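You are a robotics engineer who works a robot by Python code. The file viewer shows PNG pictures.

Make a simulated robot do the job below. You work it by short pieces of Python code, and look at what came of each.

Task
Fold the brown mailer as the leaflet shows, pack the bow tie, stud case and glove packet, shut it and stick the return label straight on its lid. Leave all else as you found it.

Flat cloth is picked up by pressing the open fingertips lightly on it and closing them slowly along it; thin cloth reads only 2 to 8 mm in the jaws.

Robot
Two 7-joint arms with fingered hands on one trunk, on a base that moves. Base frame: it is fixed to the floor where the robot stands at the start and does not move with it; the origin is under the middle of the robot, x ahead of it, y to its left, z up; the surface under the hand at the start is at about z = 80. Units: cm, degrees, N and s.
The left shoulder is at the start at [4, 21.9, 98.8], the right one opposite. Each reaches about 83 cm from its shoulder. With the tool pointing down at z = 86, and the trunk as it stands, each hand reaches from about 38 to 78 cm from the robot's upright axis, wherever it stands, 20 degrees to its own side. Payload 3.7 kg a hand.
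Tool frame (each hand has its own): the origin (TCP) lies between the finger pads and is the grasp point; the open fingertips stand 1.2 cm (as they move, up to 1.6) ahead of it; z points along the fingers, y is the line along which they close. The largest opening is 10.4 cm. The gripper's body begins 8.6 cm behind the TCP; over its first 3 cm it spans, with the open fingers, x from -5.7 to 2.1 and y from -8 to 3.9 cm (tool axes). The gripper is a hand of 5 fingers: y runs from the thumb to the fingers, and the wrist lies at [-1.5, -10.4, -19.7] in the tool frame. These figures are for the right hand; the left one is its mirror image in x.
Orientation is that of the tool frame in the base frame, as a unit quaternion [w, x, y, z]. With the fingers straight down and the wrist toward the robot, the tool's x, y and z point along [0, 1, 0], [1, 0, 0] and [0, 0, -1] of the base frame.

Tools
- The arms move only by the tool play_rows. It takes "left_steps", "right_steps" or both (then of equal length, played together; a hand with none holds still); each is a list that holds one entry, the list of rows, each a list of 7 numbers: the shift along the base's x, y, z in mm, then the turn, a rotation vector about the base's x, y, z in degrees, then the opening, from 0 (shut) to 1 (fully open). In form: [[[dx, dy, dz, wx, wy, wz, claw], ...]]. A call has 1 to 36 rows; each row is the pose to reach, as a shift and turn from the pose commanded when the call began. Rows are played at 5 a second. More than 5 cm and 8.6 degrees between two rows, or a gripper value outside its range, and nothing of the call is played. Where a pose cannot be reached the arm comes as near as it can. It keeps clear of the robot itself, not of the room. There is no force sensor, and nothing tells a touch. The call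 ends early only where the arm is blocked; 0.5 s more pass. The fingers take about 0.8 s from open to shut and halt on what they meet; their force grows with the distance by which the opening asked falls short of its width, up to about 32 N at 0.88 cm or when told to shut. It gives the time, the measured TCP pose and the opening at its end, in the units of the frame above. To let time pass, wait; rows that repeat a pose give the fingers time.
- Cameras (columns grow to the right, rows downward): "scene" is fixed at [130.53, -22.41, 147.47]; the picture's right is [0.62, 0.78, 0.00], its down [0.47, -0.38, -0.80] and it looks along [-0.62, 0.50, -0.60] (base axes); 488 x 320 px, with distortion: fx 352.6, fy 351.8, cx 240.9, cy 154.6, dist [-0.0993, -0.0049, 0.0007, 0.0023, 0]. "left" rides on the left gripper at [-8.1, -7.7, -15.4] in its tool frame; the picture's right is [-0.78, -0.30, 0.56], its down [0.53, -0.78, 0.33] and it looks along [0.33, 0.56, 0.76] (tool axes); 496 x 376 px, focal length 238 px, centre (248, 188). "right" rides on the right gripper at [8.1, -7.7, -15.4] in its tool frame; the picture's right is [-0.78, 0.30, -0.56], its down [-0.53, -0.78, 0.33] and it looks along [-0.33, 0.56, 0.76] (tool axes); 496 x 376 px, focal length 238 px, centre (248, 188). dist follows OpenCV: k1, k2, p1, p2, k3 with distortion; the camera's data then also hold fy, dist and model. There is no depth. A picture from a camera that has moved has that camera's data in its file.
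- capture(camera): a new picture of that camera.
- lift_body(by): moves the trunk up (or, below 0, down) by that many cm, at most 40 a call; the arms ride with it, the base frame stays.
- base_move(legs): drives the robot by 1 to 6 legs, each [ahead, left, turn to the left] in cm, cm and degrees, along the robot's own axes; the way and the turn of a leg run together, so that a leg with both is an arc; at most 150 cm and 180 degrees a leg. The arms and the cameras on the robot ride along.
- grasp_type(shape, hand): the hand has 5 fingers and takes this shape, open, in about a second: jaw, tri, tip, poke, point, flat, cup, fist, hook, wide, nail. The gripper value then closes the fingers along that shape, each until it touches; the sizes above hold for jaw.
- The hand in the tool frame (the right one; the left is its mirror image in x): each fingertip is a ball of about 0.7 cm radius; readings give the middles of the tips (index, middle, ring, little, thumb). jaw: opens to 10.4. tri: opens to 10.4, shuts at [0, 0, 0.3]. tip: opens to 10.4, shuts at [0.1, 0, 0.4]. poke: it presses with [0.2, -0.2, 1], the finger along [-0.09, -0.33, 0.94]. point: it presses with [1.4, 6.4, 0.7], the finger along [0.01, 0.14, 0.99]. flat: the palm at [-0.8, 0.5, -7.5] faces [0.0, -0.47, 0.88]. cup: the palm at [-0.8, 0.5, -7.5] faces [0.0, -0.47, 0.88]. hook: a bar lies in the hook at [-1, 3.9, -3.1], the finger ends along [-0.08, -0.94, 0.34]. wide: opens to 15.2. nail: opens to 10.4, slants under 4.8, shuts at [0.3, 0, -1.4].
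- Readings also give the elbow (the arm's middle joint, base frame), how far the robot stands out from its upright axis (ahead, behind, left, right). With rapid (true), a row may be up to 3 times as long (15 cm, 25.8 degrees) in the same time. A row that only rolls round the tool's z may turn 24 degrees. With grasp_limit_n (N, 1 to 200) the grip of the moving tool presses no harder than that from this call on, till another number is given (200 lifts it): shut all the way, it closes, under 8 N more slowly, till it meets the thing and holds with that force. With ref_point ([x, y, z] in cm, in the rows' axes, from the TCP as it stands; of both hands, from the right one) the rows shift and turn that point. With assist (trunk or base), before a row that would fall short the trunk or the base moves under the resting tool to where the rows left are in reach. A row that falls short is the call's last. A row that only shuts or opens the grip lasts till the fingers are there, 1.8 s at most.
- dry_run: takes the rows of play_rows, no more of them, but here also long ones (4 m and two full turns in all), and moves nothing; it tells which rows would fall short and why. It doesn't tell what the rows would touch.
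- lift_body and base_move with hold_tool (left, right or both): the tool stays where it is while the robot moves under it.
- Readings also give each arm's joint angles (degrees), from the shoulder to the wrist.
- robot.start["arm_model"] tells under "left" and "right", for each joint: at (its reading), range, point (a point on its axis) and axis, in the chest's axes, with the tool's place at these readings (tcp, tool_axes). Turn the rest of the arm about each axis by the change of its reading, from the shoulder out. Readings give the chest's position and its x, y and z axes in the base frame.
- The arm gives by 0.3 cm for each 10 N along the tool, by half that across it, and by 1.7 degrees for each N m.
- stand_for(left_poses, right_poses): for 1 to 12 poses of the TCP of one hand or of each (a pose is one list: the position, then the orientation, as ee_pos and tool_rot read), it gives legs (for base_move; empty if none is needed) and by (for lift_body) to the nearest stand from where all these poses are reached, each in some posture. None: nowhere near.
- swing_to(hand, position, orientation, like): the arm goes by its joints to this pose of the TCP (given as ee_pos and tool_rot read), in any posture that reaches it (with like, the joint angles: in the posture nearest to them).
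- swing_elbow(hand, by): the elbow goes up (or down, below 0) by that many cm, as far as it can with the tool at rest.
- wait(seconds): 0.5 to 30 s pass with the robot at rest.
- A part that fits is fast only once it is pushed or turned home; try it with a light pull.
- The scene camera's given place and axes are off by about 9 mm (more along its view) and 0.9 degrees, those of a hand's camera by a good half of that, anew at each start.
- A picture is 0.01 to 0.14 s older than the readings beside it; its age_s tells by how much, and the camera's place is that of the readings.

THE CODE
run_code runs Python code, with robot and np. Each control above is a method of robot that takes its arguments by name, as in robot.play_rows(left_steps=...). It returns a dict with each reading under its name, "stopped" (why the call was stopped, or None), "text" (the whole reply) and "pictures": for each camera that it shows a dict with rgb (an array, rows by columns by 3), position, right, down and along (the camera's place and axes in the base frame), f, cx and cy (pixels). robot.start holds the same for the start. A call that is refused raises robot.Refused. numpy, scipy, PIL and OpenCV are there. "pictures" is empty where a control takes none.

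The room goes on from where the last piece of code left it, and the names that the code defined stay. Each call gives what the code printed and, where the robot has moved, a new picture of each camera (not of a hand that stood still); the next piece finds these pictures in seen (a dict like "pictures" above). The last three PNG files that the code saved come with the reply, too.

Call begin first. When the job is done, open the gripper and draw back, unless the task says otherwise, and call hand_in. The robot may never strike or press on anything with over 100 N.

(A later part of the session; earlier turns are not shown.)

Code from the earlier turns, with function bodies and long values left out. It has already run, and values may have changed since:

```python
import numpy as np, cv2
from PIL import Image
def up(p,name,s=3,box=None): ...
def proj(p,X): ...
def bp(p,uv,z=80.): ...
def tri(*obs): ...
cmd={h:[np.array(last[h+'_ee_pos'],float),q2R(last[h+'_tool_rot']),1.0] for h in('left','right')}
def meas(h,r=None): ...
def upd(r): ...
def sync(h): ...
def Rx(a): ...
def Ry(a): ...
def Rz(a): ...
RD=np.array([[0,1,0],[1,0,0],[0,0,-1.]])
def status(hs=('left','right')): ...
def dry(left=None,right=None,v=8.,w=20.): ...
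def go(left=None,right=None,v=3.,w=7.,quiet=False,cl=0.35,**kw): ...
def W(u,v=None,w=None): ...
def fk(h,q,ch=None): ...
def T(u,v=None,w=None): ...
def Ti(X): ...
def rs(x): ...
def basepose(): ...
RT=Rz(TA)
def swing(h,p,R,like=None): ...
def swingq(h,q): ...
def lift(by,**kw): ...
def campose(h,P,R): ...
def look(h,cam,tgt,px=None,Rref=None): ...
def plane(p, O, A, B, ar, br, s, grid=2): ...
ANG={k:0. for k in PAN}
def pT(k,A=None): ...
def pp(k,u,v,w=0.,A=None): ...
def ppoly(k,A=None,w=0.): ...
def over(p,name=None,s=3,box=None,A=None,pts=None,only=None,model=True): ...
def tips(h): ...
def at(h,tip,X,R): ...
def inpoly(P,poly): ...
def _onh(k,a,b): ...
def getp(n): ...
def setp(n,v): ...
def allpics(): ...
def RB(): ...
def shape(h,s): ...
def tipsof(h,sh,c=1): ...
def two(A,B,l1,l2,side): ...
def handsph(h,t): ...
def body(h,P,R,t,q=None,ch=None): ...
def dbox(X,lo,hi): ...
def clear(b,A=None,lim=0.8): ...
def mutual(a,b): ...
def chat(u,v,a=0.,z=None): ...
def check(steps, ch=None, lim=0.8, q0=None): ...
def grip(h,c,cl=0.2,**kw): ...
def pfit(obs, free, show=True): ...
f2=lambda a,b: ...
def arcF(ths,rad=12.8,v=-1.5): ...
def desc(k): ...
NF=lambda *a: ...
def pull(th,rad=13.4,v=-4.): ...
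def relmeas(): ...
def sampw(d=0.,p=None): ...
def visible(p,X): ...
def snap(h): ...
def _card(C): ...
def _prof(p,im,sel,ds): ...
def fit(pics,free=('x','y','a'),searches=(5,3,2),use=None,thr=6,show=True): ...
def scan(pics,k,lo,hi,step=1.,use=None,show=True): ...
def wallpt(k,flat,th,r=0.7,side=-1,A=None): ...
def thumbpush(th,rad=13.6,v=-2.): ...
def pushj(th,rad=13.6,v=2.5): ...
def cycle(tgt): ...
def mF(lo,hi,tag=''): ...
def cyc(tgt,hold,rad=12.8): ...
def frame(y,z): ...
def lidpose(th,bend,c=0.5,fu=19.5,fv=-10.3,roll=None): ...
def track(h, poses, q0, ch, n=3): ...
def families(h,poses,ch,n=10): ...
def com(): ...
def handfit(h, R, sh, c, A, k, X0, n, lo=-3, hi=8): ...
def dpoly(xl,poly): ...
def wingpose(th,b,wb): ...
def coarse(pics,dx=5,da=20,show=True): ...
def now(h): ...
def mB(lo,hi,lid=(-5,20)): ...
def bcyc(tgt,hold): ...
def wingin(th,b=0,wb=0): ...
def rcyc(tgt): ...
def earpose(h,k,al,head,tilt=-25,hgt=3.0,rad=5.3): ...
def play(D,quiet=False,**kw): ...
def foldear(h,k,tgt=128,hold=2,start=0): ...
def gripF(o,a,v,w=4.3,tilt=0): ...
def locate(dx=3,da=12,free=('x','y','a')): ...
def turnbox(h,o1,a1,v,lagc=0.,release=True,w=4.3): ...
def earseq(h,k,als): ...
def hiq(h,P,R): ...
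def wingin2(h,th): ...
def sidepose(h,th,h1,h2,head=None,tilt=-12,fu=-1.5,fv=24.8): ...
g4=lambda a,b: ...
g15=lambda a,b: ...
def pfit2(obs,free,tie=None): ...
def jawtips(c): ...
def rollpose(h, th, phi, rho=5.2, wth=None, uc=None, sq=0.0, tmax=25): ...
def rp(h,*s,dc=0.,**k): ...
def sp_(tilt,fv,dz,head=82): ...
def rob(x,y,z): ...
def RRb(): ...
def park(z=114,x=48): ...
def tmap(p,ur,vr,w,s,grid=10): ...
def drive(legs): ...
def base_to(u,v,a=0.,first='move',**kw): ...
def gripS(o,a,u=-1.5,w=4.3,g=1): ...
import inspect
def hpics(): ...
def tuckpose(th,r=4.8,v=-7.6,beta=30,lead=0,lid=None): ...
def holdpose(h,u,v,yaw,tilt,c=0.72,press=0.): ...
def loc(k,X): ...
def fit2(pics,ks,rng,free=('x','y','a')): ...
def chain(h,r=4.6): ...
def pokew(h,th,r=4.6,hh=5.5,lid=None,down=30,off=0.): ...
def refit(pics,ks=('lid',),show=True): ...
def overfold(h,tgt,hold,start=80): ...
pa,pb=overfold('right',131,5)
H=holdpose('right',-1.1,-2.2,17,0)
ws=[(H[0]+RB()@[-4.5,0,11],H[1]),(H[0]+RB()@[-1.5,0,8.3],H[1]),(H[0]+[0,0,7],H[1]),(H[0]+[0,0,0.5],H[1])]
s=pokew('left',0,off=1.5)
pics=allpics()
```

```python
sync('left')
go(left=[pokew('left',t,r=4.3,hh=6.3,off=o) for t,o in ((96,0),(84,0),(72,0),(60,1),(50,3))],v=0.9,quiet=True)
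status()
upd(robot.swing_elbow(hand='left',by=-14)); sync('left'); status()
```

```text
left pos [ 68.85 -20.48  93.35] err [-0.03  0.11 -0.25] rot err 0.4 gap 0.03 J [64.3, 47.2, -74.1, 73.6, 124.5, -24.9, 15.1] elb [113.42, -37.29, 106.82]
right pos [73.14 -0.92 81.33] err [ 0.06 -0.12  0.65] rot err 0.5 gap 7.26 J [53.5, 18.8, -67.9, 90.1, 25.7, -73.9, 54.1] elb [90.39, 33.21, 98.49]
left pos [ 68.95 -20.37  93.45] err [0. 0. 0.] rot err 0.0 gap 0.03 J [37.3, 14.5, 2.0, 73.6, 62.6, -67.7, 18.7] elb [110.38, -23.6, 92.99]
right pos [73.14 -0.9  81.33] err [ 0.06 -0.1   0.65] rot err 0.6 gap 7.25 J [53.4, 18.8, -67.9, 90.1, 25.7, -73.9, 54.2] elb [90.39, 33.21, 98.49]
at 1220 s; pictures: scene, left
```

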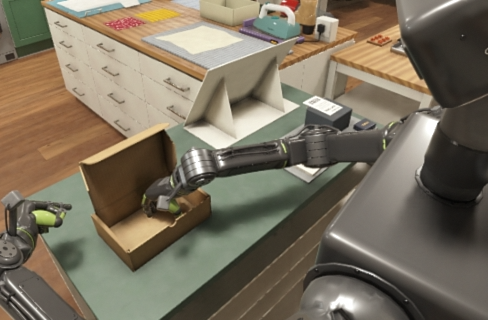

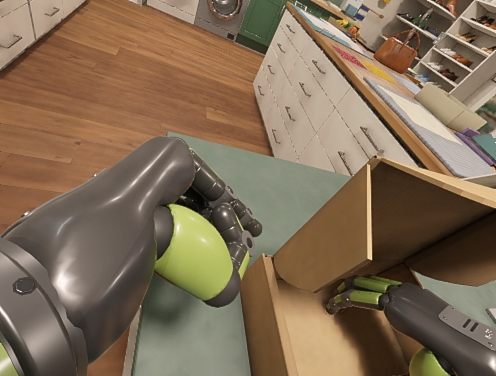

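```python
pics=allpics(); ANG.update(wL=70,lid=-2); refit(pics); scan(pics,'wL',50,90,2); fit(pics,('x','y','a','lid','wL','B'),searches=(3,2))
print(dry(left=[pokew('left',t,r=4.1,hh=6.4) for t in (70,90,110,130)]))
pa,pb=overfold('left',130,3.5,start=66)
over(pb[0],'a.png',2,pts=tips('left')); over(pa[0],'b.png',2,model=False); status()
```

```text
fit: T [16.96 -4.04  0.  ] yaw -178.2 {'F': (86.5, 0.6)} n [24, 52, 80] med 0.33
scan lid 0.0 per cam [ 0.  13.5 -1.5] contrast 2.1
fit: T [16.96 -4.04  0.  ] yaw -178.2 {'lid': (-0.8, 0.2)} n [9, 0, 43] med 0.39
scan wL 74.0 per cam [76. 76. 74.] contrast 2.7
fit: T [16.96 -4.05  0.  ] yaw -178.1 {'lid': (-4.2, 1.0), 'wL': (73.3, 0.5), 'B': (92.1, 0.7)} n [69, 52, 163] med 0.42
every row is in reach
left fingertips at the last pose, as now bent (base frame): [[70.1, -12.5, 93.9], [74.4, -14.9, 95.5], [75.8, -15.5, 94.5], [76.8, -16.0, 93.7], [73.3, -14.3, 96.4]]
fit: T [16.96 -4.05  0.  ] yaw -178.1 {'lid': (-5.0, 0.1), 'wL': (126.8, 0.4)} n [44, 41, 109] med 0.44
scan wL 95.5 per cam [ 97.  100.   92.5] contrast 1.9
fit: T [17.05 -4.05  0.  ] yaw -178.5 {'lid': (-4.7, 0.7), 'wL': (96.2, 0.6), 'B': (92.3, 0.5)} n [59, 54, 160] med 0.47
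left pos [ 71.76 -18.72  93.91] err [-0.07 -0.22  0.1 ] rot err 0.6 gap 0.03 J [27.2, 29.4, -16.6, 96.5, 51.5, -48.4, 55.9] elb [117.75, -28.76, 91.98]
right pos [73.12 -0.88 81.33] err [ 0.04 -0.08  0.65] rot err 0.5 gap 7.25 J [53.4, 18.8, -67.9, 89.9, 25.6, -73.8, 54.1] elb [90.39, 33.21, 98.49]
at 1232 s; pictures: scene, left, a.png, b.png
```

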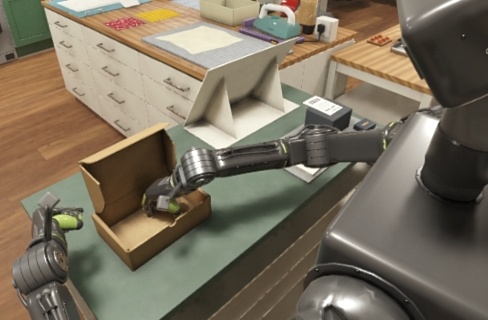

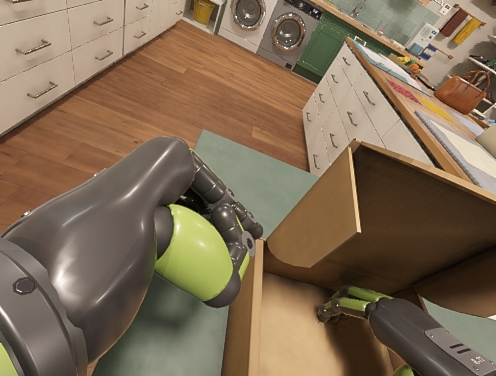

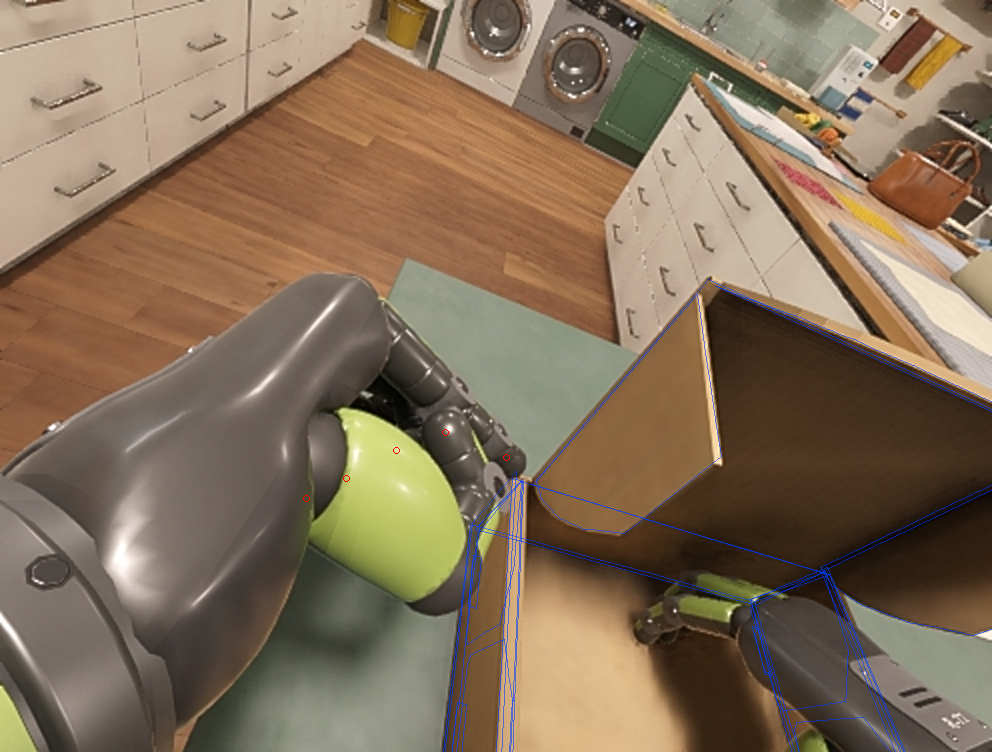

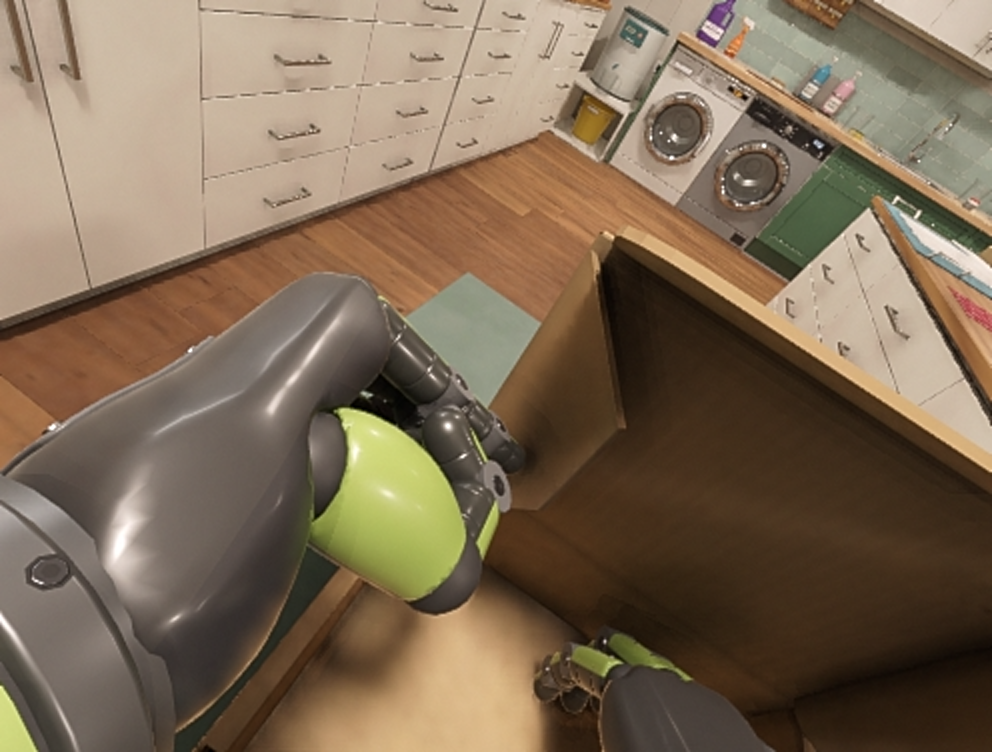

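```python
H=holdpose('right',-1.1,-2.2,17,0)
go(right=[(cmd['right'][0]+[0,0,2],H[1])],v=0.7,quiet=True)
go(right=[(H[0]+[0,0,7],H[1]),(H[0]+RB()@[-1.5,0,8.3],H[1]),(H[0]+RB()@[-5,0,11],H[1]),(H[0]+RB()@[-9,-3,16],H[1])],v=2,quiet=True)
go(left=[(cmd['left'][0]+RB()@[-3,5,8],None)],v=2,quiet=True)
pics=allpics(); fit(pics,('x','y','a','F','lid','wR','wL','B','tuck'),searches=(3,2))
over(pics[1],'a.png',2)
go(right=[(cmd['right'][0]+RB()@[-2,-5,14],None)],left=[(cmd['left'][0]+RB()@[-3,0,10],None)],quiet=True)
park(118,46); shape('left','jaw'); status()
```

```text
fit: T [17.1  -4.13  0.  ] yaw -178.5 {'F': (85.0, 0.4), 'lid': (-3.6, 1.3), 'wR': (98.9, 1.4), 'wL': (97.0, 0.4), 'B': (91.1, 0.8), 'tuck': (68.0, 0.7)} n [127, 134, 175] med 0.31
left pos [ 84.94 -13.87 118.05] err [-0.11 -0.25  0.05] rot err 0.2 gap 10.28 J [81.4, 39.6, -38.4, 124.0, 59.5, -102.5, 48.0] elb [108.69, -35.67, 113.76]
right pos [ 78.02  13.67 117.89] err [ 0.12  0.21 -0.11] rot err 0.3 gap 7.47 J [95.1, 49.7, -56.3, 124.8, 67.2, -89.6, 55.3] elb [89.6, 48.46, 119.13]
at 1244 s; pictures: scene, right, left, a.png
```

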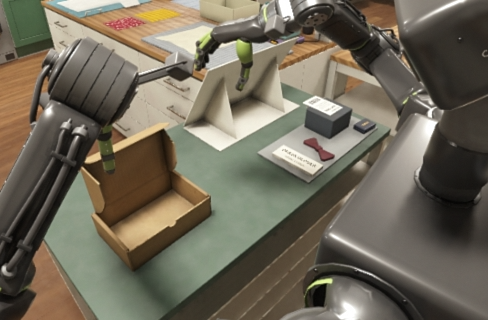

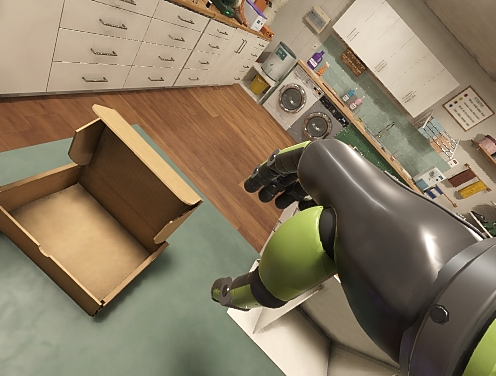

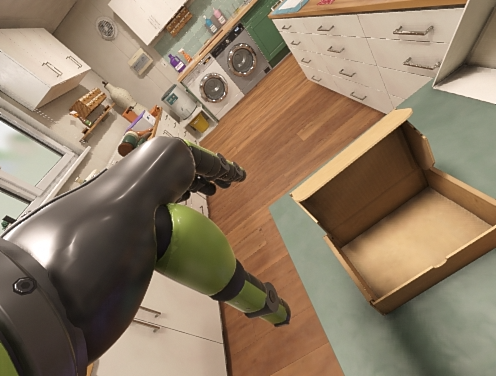

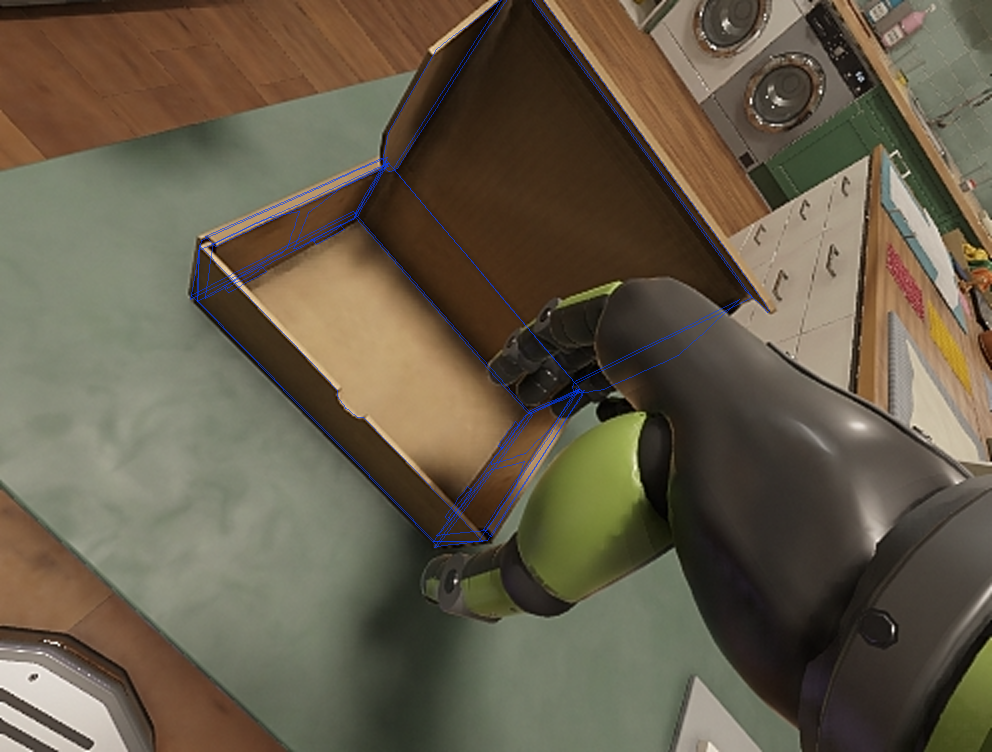

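```python
base_to(76,48,180,first='turn')
PL=look('left',T(36,44,31),T(24,52,0),Rref=RRb()@Ry(-25)@RD)
PR=look('right',T(38,66,31),T(24,60,0),Rref=RRb()@Ry(-25)@RD)
print(Ti(PL[0]).round(1),Ti(PR[0]).round(1))
check([{'left':(*PL,'jaw',1),'right':(*PR,'jaw',0.72)}],lim=6)
```

```text
base [75.9 47.3  0. ] -180.0 None {} [53.4, 34.5, 48.7, 52.5]
[29.7 38.7 13.8] [31.  72.4 14.4]
0   L [67, 38, -64, 115, 54, -88, 61] {} R [61, 65, -57, 122, 62, -78, 48] {} M('cam', 'cam', 15.9)
at 1248 s; pictures: scene, right, left
```

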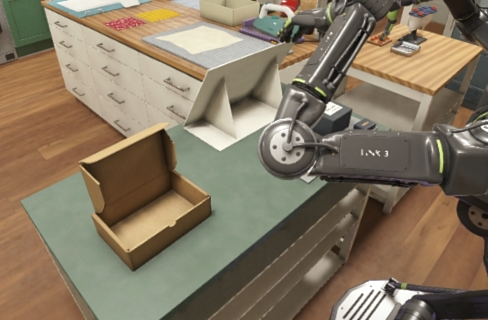

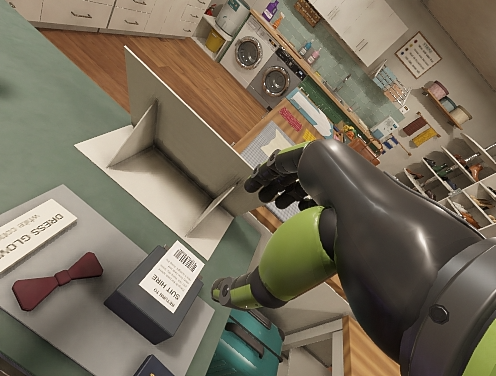

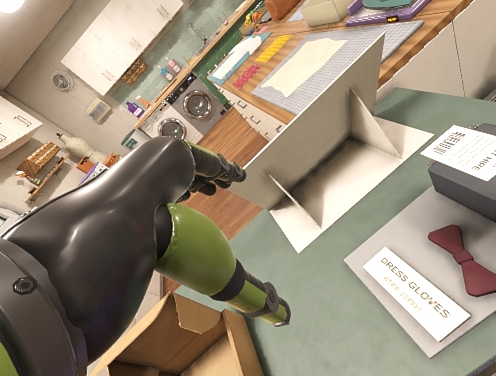

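```python
G0=allpics()
PL=look('left',T(36,44,33),T(24,52,0),Rref=RRb()@Ry(-25)@RD)
PR=look('right',T(36,66,34),T(24,60,0),Rref=RRb()@Ry(-25)@RD)
go(left=[PL],right=[PR],quiet=True)
G1=allpics()
up(G1[0],'a.png',2) if False else None
Image.fromarray(cv2.resize(G1[0]['rgb'],None,fx=2.5,fy=2.5,interpolation=cv2.INTER_CUBIC)).save('a.png')
Image.fromarray(cv2.resize(G1[1]['rgb'],None,fx=2.5,fy=2.5,interpolation=cv2.INTER_CUBIC)).save('b.png')
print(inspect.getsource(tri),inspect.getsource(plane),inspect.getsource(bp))
```

```text
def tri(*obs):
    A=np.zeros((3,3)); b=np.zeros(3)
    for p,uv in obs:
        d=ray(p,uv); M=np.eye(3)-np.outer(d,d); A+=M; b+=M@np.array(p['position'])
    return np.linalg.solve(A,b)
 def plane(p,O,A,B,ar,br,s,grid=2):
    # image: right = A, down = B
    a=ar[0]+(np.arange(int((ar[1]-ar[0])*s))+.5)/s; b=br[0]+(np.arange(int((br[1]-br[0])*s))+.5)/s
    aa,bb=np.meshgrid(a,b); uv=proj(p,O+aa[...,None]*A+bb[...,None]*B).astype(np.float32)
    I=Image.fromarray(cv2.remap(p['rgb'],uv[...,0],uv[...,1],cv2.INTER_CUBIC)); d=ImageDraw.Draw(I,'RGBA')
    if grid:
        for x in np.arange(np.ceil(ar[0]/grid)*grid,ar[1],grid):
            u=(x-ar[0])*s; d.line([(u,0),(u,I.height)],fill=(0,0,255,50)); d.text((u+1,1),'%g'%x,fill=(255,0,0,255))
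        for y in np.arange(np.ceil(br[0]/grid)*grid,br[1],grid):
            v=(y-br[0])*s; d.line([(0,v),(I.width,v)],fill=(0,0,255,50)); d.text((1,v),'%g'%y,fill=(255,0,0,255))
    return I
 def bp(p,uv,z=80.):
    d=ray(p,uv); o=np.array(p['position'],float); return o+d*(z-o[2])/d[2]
at 1251 s; pictures: scene, right, left, a.png, b.png
```

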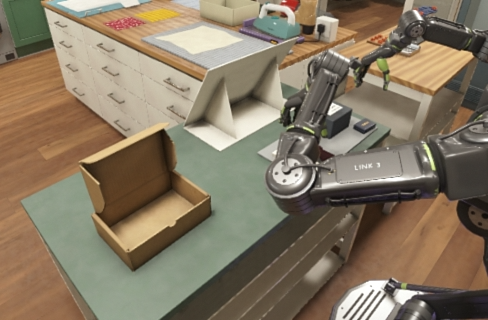

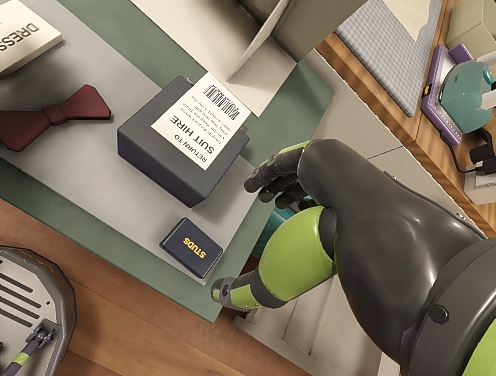

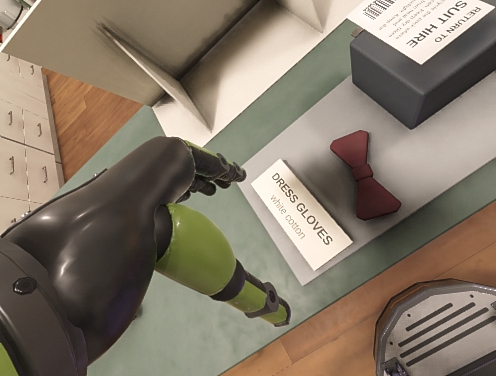

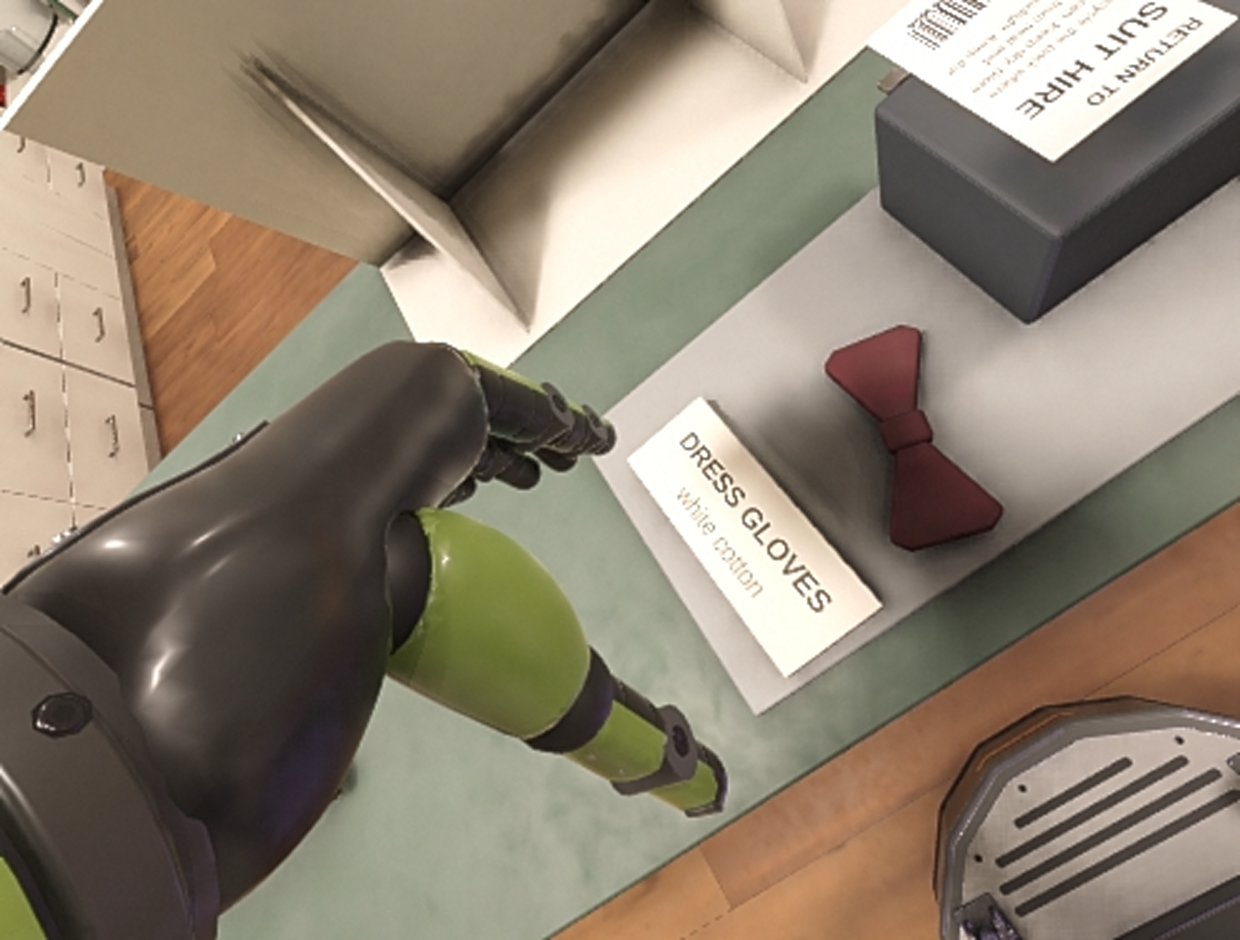

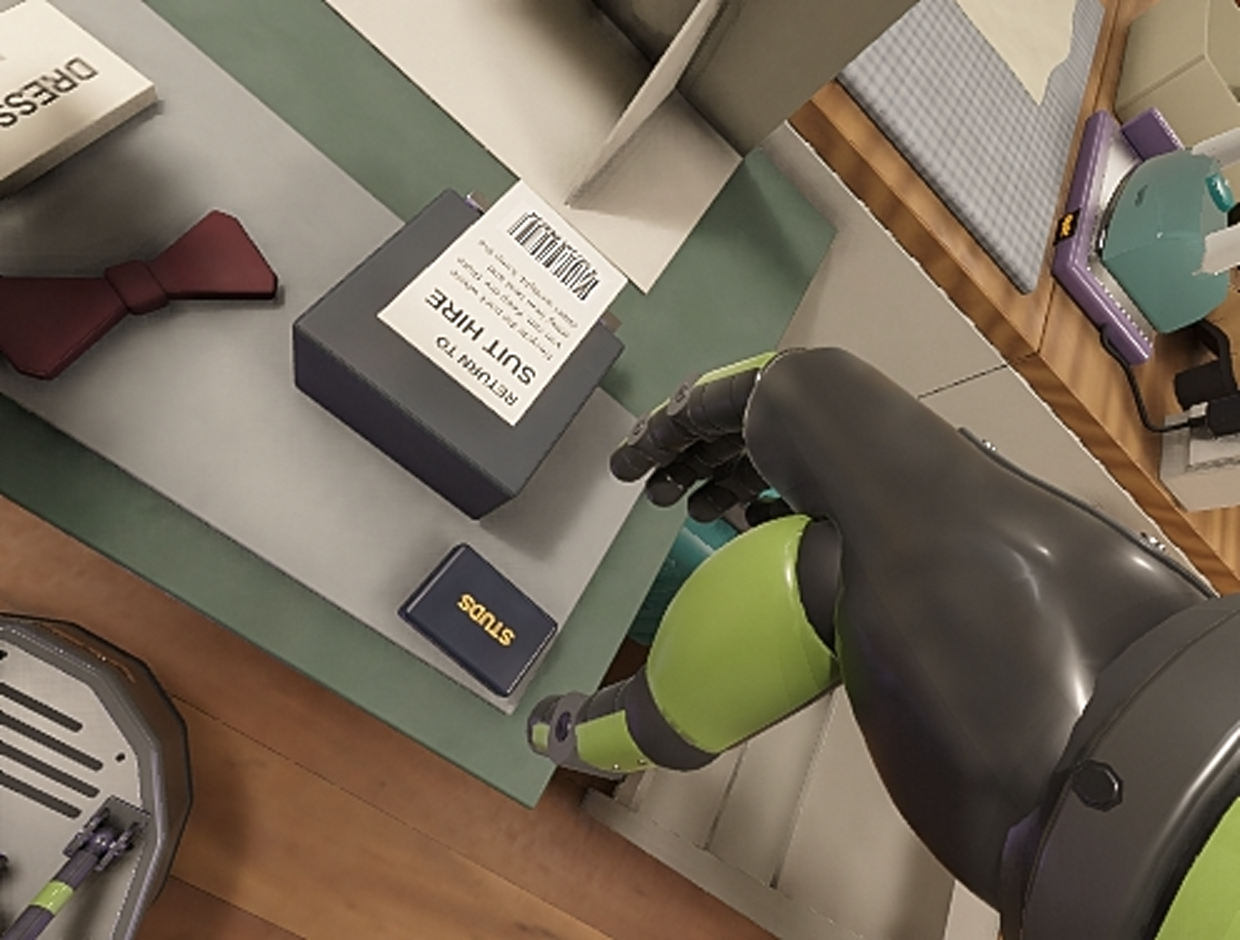

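```python
q=lambda x,y,s=2.5:((x+.5)/s-.5,(y+.5)/s-.5)
L_,R_=G1[0],G1[1]
def tr(a,b):
    X=tri((L_,q(*a)),(R_,q(*b))); return Ti(X).round(2), np.round(np.linalg.norm(proj(L_,X[None])[0]-q(*a)),1)
for n,a,b in(('glove',(700,398),(154,86)),('knot',(905,432),(137,285)),('lobe1',(830,365),(218,212)),('lobe2',(912,328),(277,285)),('lobe3',(999,512),(35,375)),('lab1',(1053,159),(379,315)),('lab2',(1236,18),(514,425)),('lab3',(868,45),(521,180)),('blk top',(1060,235),(295,325)),('blk bot',(1030,320),(296,387))):
    print(n,*tr(a,b))
def both(ur,vr,w,s,ps):
    ims=[tmap(p,ur,vr,w,s,grid=5) for p in ps]
    I=Image.new('RGB',(ims[0].width,sum(i.height for i in ims)))
    y=0
    for i in ims: I.paste(i,(0,y)); y+=i.height
    return I
both((10,38),(32,84),1.3,18,[L_,R_]).save('a.png')
```

```text
glove [18.75 43.48  1.34] 0.7
knot [27.62 50.3   1.34] 1.0
lobe1 [22.27 49.96  1.57] 1.3
lobe2 [23.39 54.19  1.34] 1.4
lobe3 [33.26 50.72  1.35] 0.0
lab1 [24.18 60.18  8.09] 1.0
lab2 [24.28 67.74  7.99] 1.2
lab3 [13.03 60.37  8.04] 1.8
blk top [26.81 58.13  7.86] 1.0
blk bot [26.84 58.2   0.83] 0.0
at 1251 s; pictures: a.png
```

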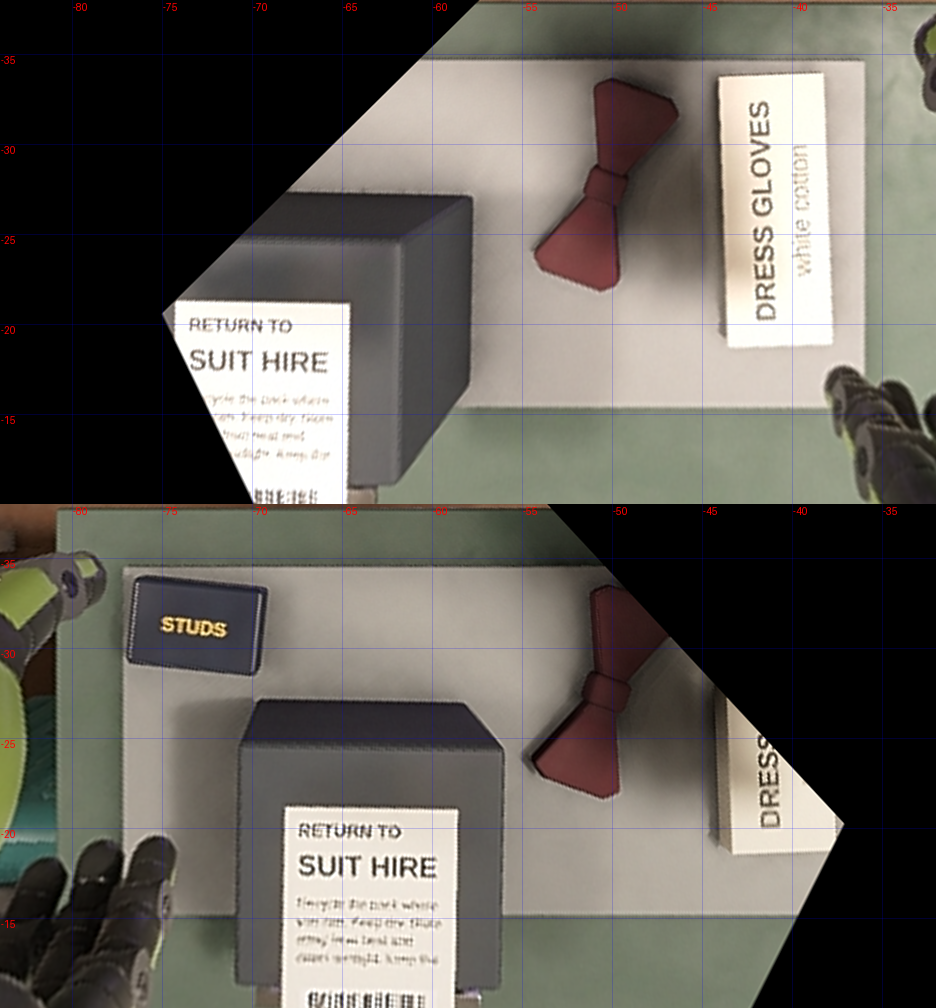

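```python
print('mat',Ti(tri((G0[0],(344,260)),(G0[1],(63,184)))).round(2),Ti(tri((G0[0],(432,357)),(G1[0],q(760,713)))).round(2))
for w in (1.5,2.0,2.5):
    print(w,[Ti(bp(R_,q(*a),80.4+w)).round(1).tolist()[:2] for a in((462,546),(556,624),(506,694),(400,612))])
ims=[tmap(p,(26,37),(66,80),2.0,40,grid=2) for p in (R_,G0[1],G1[2])]
I=Image.new('RGB',(sum(i.width for i in ims),ims[0].height)); x=0
for i in ims: I.paste(i,(x,0)); x+=i.width
I.save('a.png')
ims=[tmap(p,(20,36),(44,57),1.35,40,grid=2) for p in (L_,R_,G0[1])]
I=Image.new('RGB',(sum(i.width for i in ims),ims[0].height)); x=0
for i in ims: I.paste(i,(x,0)); x+=i.width
I.save('b.png')
```

```text
mat [14.86 35.85  0.4 ] [34.67 36.07  0.42]
1.5 [[28.7, 69.9], [29.3, 76.7], [33.8, 76.3], [33.2, 69.3]]
2.0 [[28.9, 69.8], [29.4, 76.5], [33.8, 76.1], [33.3, 69.2]]
2.5 [[29.0, 69.7], [29.5, 76.4], [33.8, 76.0], [33.3, 69.2]]
at 1251 s; pictures: a.png, b.png
```

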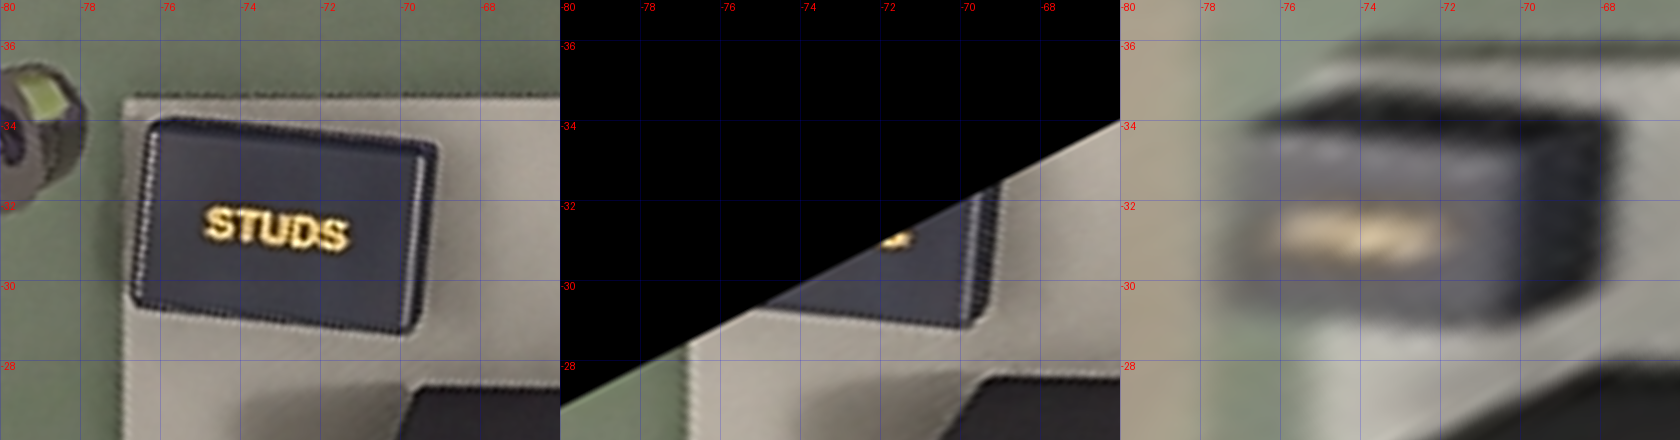

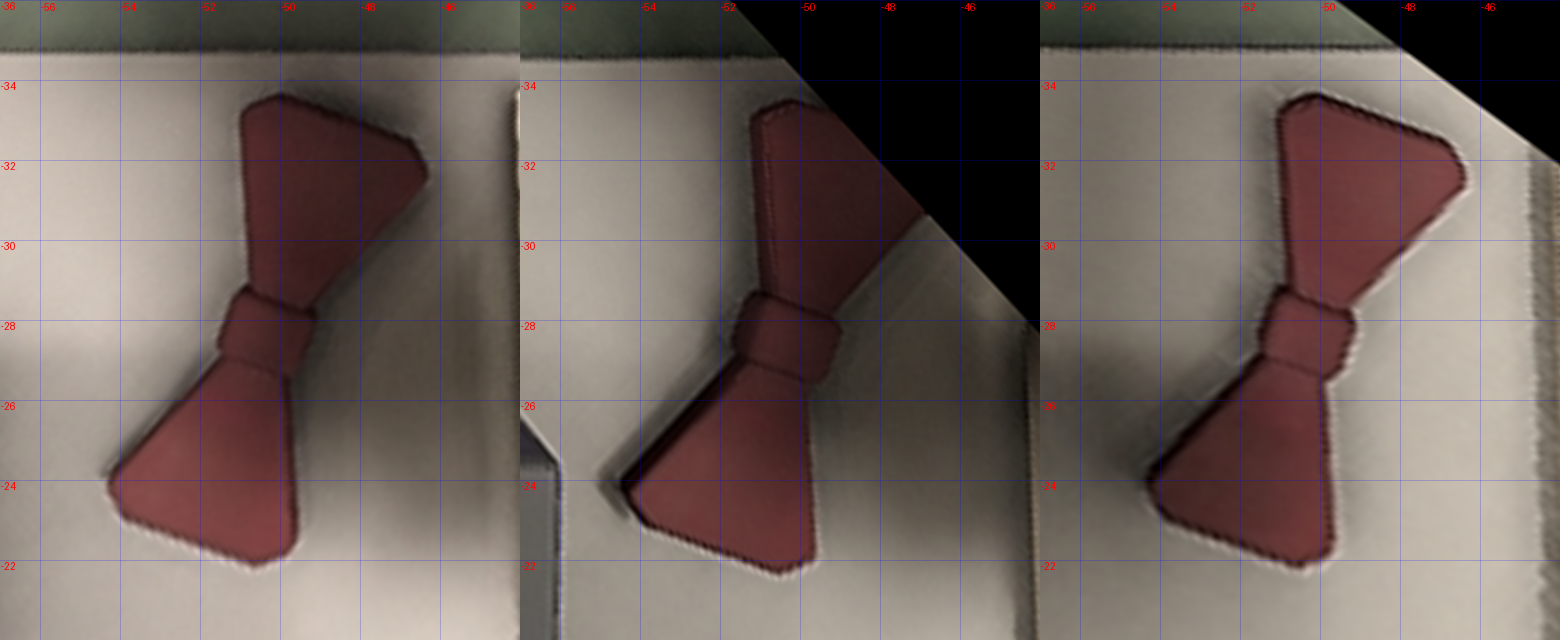

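```python
_clear0=clear
OBS={'BLOCK':((14.5,57.8,0),(27.3,70.3,8.3)),'LABEL':((12.8,60,7.9),(24.3,68,8.2)),'gloves':((18.7,37.7,0),(34,44.2,1.5)),'studs':((28.6,69.3,0),(34,76.8,2.4))}
def clear(b,A=None,lim=0.8):
    out=_clear0(b,A,lim); X,r,N=b; Xt=Ti(X)
    for k,(lo,hi) in OBS.items():
        d=dbox(Xt,lo,hi)-r; i=np.argmin(d)
        if d[i]<lim: out[k]=(str(N[i]),round(float(d[i]),1))
    return out
def tgrasp(u,v,w,ydir,roll=0,tilt=0): return T(u,v,w),RT@Rz(ydir)@Ry(-tilt)@Rx(roll)@RD
def bgrasp(u,v,w,yaw=0,roll=0,tilt=0): return W(np.array([u,v,w],float)),RB()@Rz(yaw)@Ry(-tilt)@Rx(roll)@RD
go(left=[(rob(46,20,116),RRb()@Rz(-15)@Ry(-18)@RD)],quiet=True)
for roll in (0,10):
    g=tgrasp(27.7,50.35,1.2,250.6,roll,8)
    check([{'right':(*g,'tip',0.38),'left':(*cmd['left'][:2],'jaw',1)}],lim=2)
    check([{'right':(*bgrasp(4.2,-3.9,1.2,0,roll,8),'tip',0.3)}],chat(72,-3,181.5,112),lim=1.5)
```

```text
0   L [82, 59, -45, 126, 68, -86, 45] {} R [52, 34, -67, 93, 76, -49, -24] {'table': ('th2', 0.1)} M('idx2', 'palm', 31.5)
0   R [59, 19, -69, 88, 20, -76, 64] {'base': ('th2', 0.0), 'B': ('idx1', -0.9), 'lid': ('mid1', -0.8), 'wR': ('palm', 0.2), 'table': ('th2', 0.2)}
0   L [82, 59, -45, 126, 68, -86, 45] {} R [49, 29, -59, 85, 86, -58, -31] {'table': ('th2', 0.1), 'BLOCK': ('th1', 1.5)} M('idx2', 'palm', 31.6)
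0   R [54, 22, -63, 90, 23, -68, 63] {'base': ('th2', 0.0), 'B': ('idx1', -0.9), 'lid': ('idx1', -0.8), 'eBR': ('lit1', 1.4), 'spR': ('lit1', 1.1), 'IR': ('lit1', 1.0), 'wR': ('palm', -1.4), 'table': ('th2', 0.2)}
at 1253 s; pictures: scene, left
```

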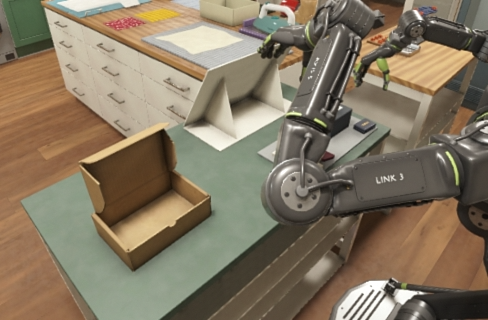

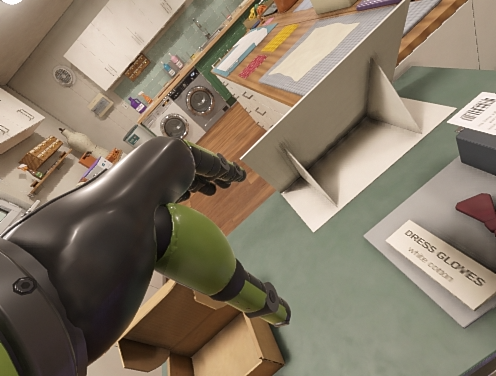

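```python
g=tgrasp(27.7,50.35,1.3,250.6,-8,6)
check([{'right':(*g,'tip',0.38)}],lim=2)
check([{'right':(*bgrasp(u,-3.9,1.2,0,-8,t),'tip',0.3)} for u,t in((2.8,6),(3.4,12))],chat(72,-3,181.5,112),lim=1.5)
go(right=[(g[0]+[0,0,16],g[1],0.4)],quiet=True)
shape('right','tip'); grip('right',0.38,cl=0.15)
go(right=[(g[0]+[0,0,3],g[1])],v=2,quiet=True)
p=snap('right'); print(Ti(tips('right')).round(2))
over(p,'a.png',3,(60,80,400,340),model=False,pts=[T(27.7,50.35,1.35)]+list(tips('right')[[0,4]]))
tmap(p,(20,36),(44,57),1.35,40,grid=2).save('b.png')
```

```text
0   R [56, 35, -74, 99, 63, -46, -13] {'table': ('th2', 0.3)}
0   R [62, 16, -74, 87, 21, -84, 64] {'base': ('th2', 0.1), 'B': ('idx1', -0.4), 'lid': ('idx1', 0.3), 'wR': ('palm', 1.3), 'table': ('th2', 0.3)}
1   R [60, 16, -74, 89, 13, -83, 66] {'base': ('th2', -0.1), 'B': ('idx1', -0.5), 'lid': ('idx1', 0.1), 'wR': ('palm', 1.2), 'table': ('th2', 0.1)}
[[26.88 47.63  4.15]
 [27.88 51.05  8.92]
 [26.65 51.99  9.91]
 [25.83 52.51 10.72]
 [28.69 52.71  3.6 ]]
at 1263 s; pictures: scene, right, a.png, b.png
```

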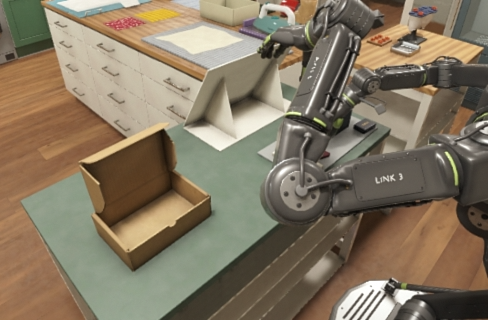

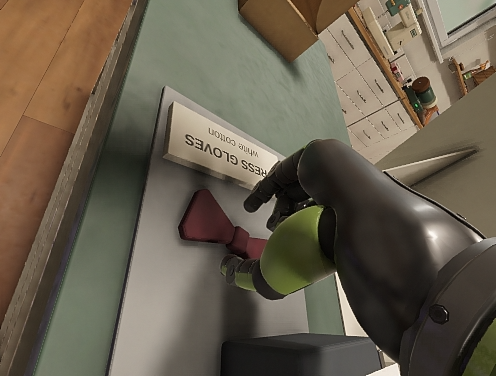

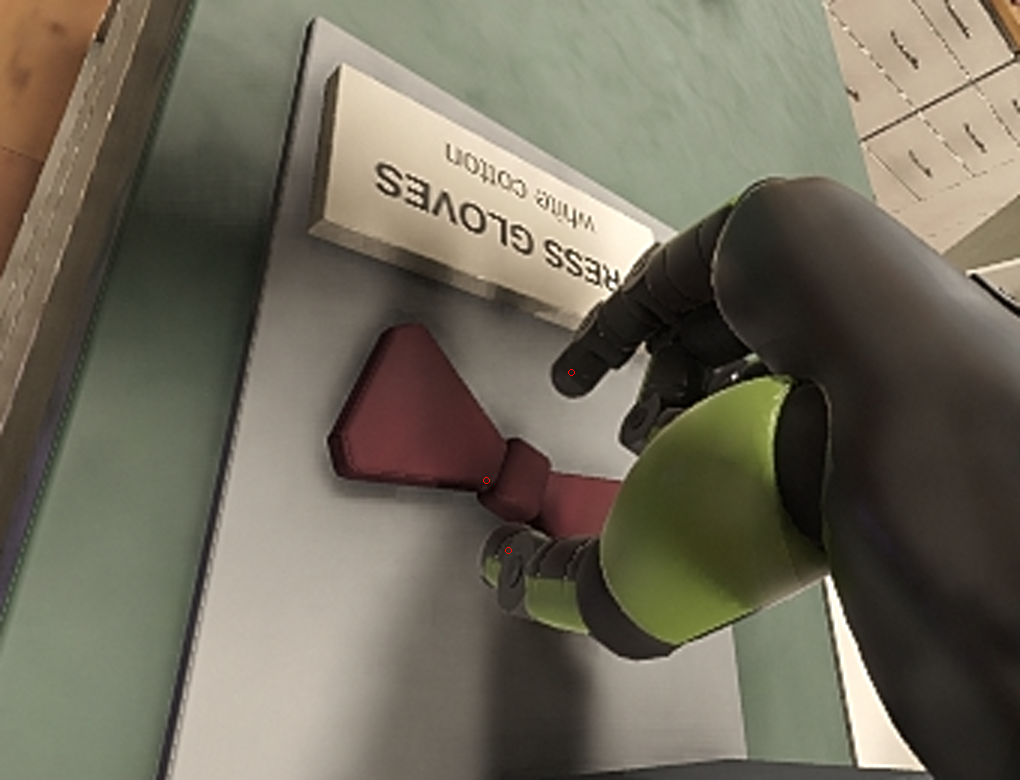

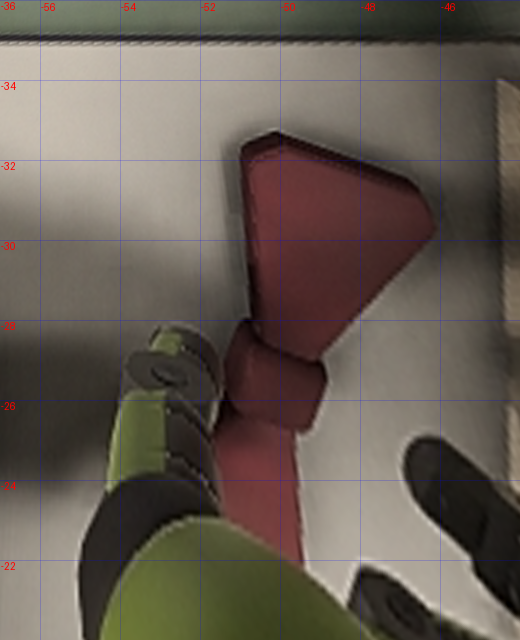

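```python
print(Ti(np.array(p['position'])).round(1))
pl=snap('left'); ps=snap('scene'); p2=snap('right')
ims=[tmap(x,(18,38),(36,58),1.35,25,grid=2) for x in (L_,pl,p2)]
I=Image.new('RGB',(sum(i.width for i in ims),ims[0].height)); x=0
for i in ims: I.paste(i,(x,0)); x+=i.width
I.save('a.png')
```

```text
[40.3 55.7 17.8]
at 1263 s; pictures: a.png
```

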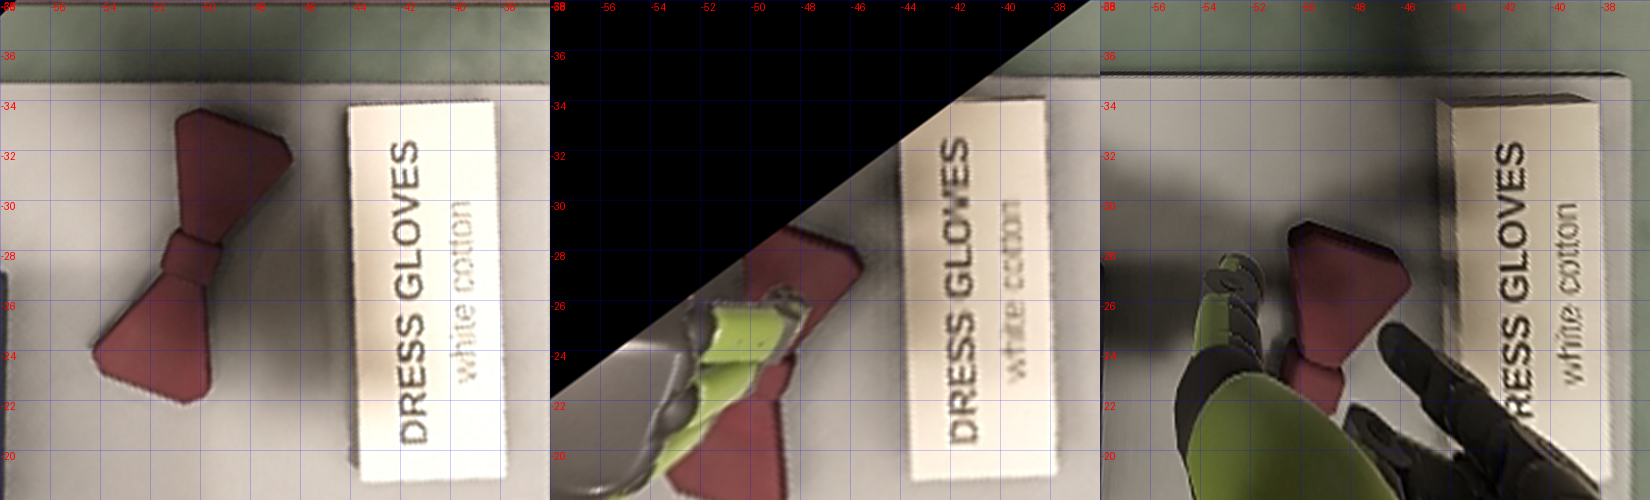

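```python
pa=snap('right')
go(right=[(cmd['right'][0]+[0,0,7],None)],v=2,quiet=True); pb=snap('right')
upd(robot.wait(seconds=2)); pc=snap('right')
ims=[tmap(x,(12,38),(40,60),1.35,22,grid=2) for x in (pa,pb,pc)]
I=Image.new('RGB',(sum(i.width for i in ims),ims[0].height)); x=0
for i in ims: I.paste(i,(x,0)); x+=i.width
I.save('a.png')
```

```text
at 1266 s; pictures: scene, right, a.png
```

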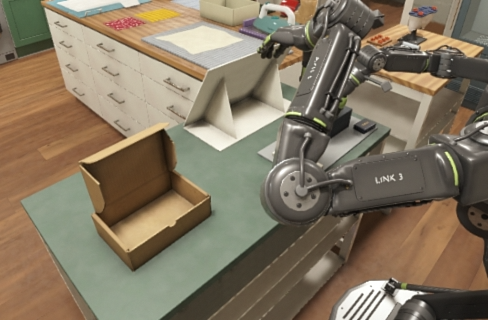

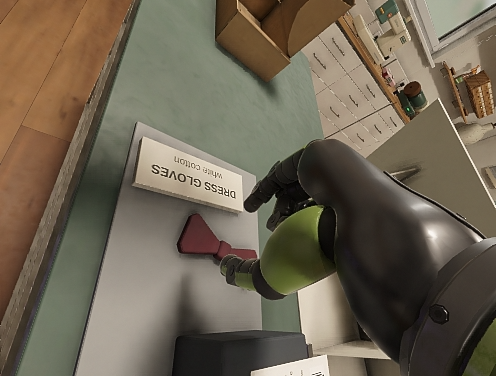

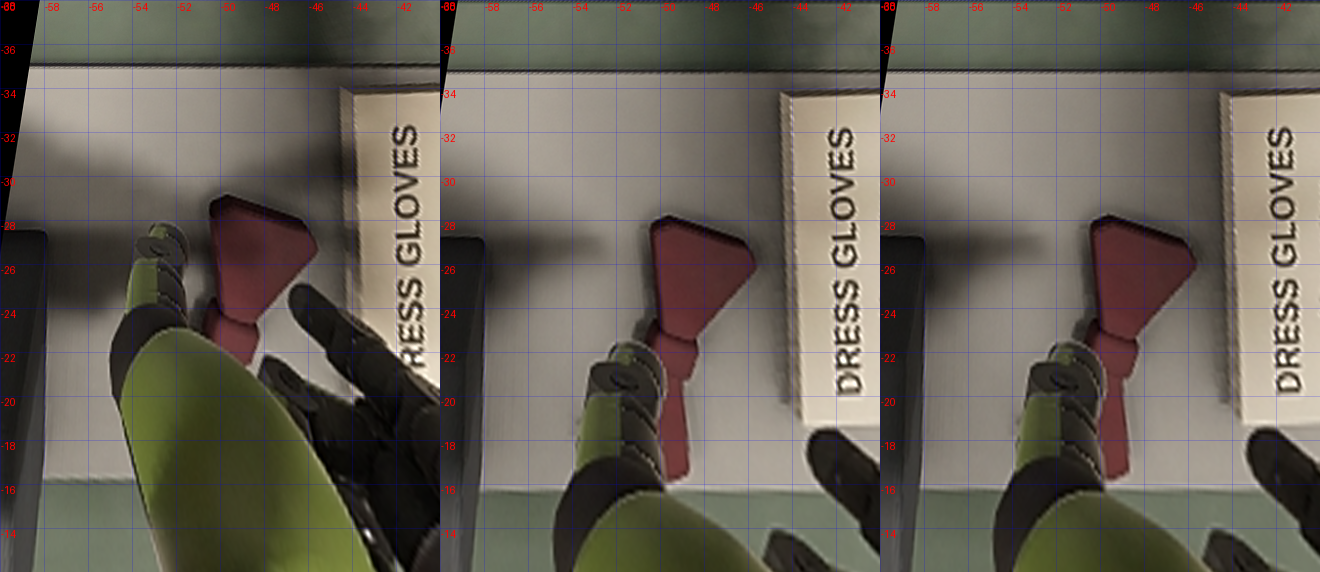

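```python
g=tgrasp(22.3,49.85,1.3,250,-8,3)
check([{'right':(*g,'tip',0.38)}],lim=2)
go(right=[(g[0]+[0,0,10],g[1]),(g[0]+[0,0,3],g[1])],v=2,quiet=True)
upd(robot.wait(seconds=1.5))
p=snap('right'); print(Ti(tips('right')).round(2))
over(p,'a.png',3,(60,80,400,340),model=False,pts=[T(22.3,49.85,1.35)]+list(tips('right')[[0,4]]))
tmap(p,(14,30),(44,57),1.35,40,grid=2).save('b.png')
```

```text
0   R [59, 27, -71, 85, 69, -50, -22] {'table': ('th2', 0.5), 'gloves': ('idx2', 1.8)}
[[21.25 47.22  4.02]
 [22.23 50.38  8.97]
 [20.99 51.27  9.99]
 [20.17 51.76 10.83]
 [23.1  52.31  3.76]]
at 1270 s; pictures: scene, right, a.png, b.png
```

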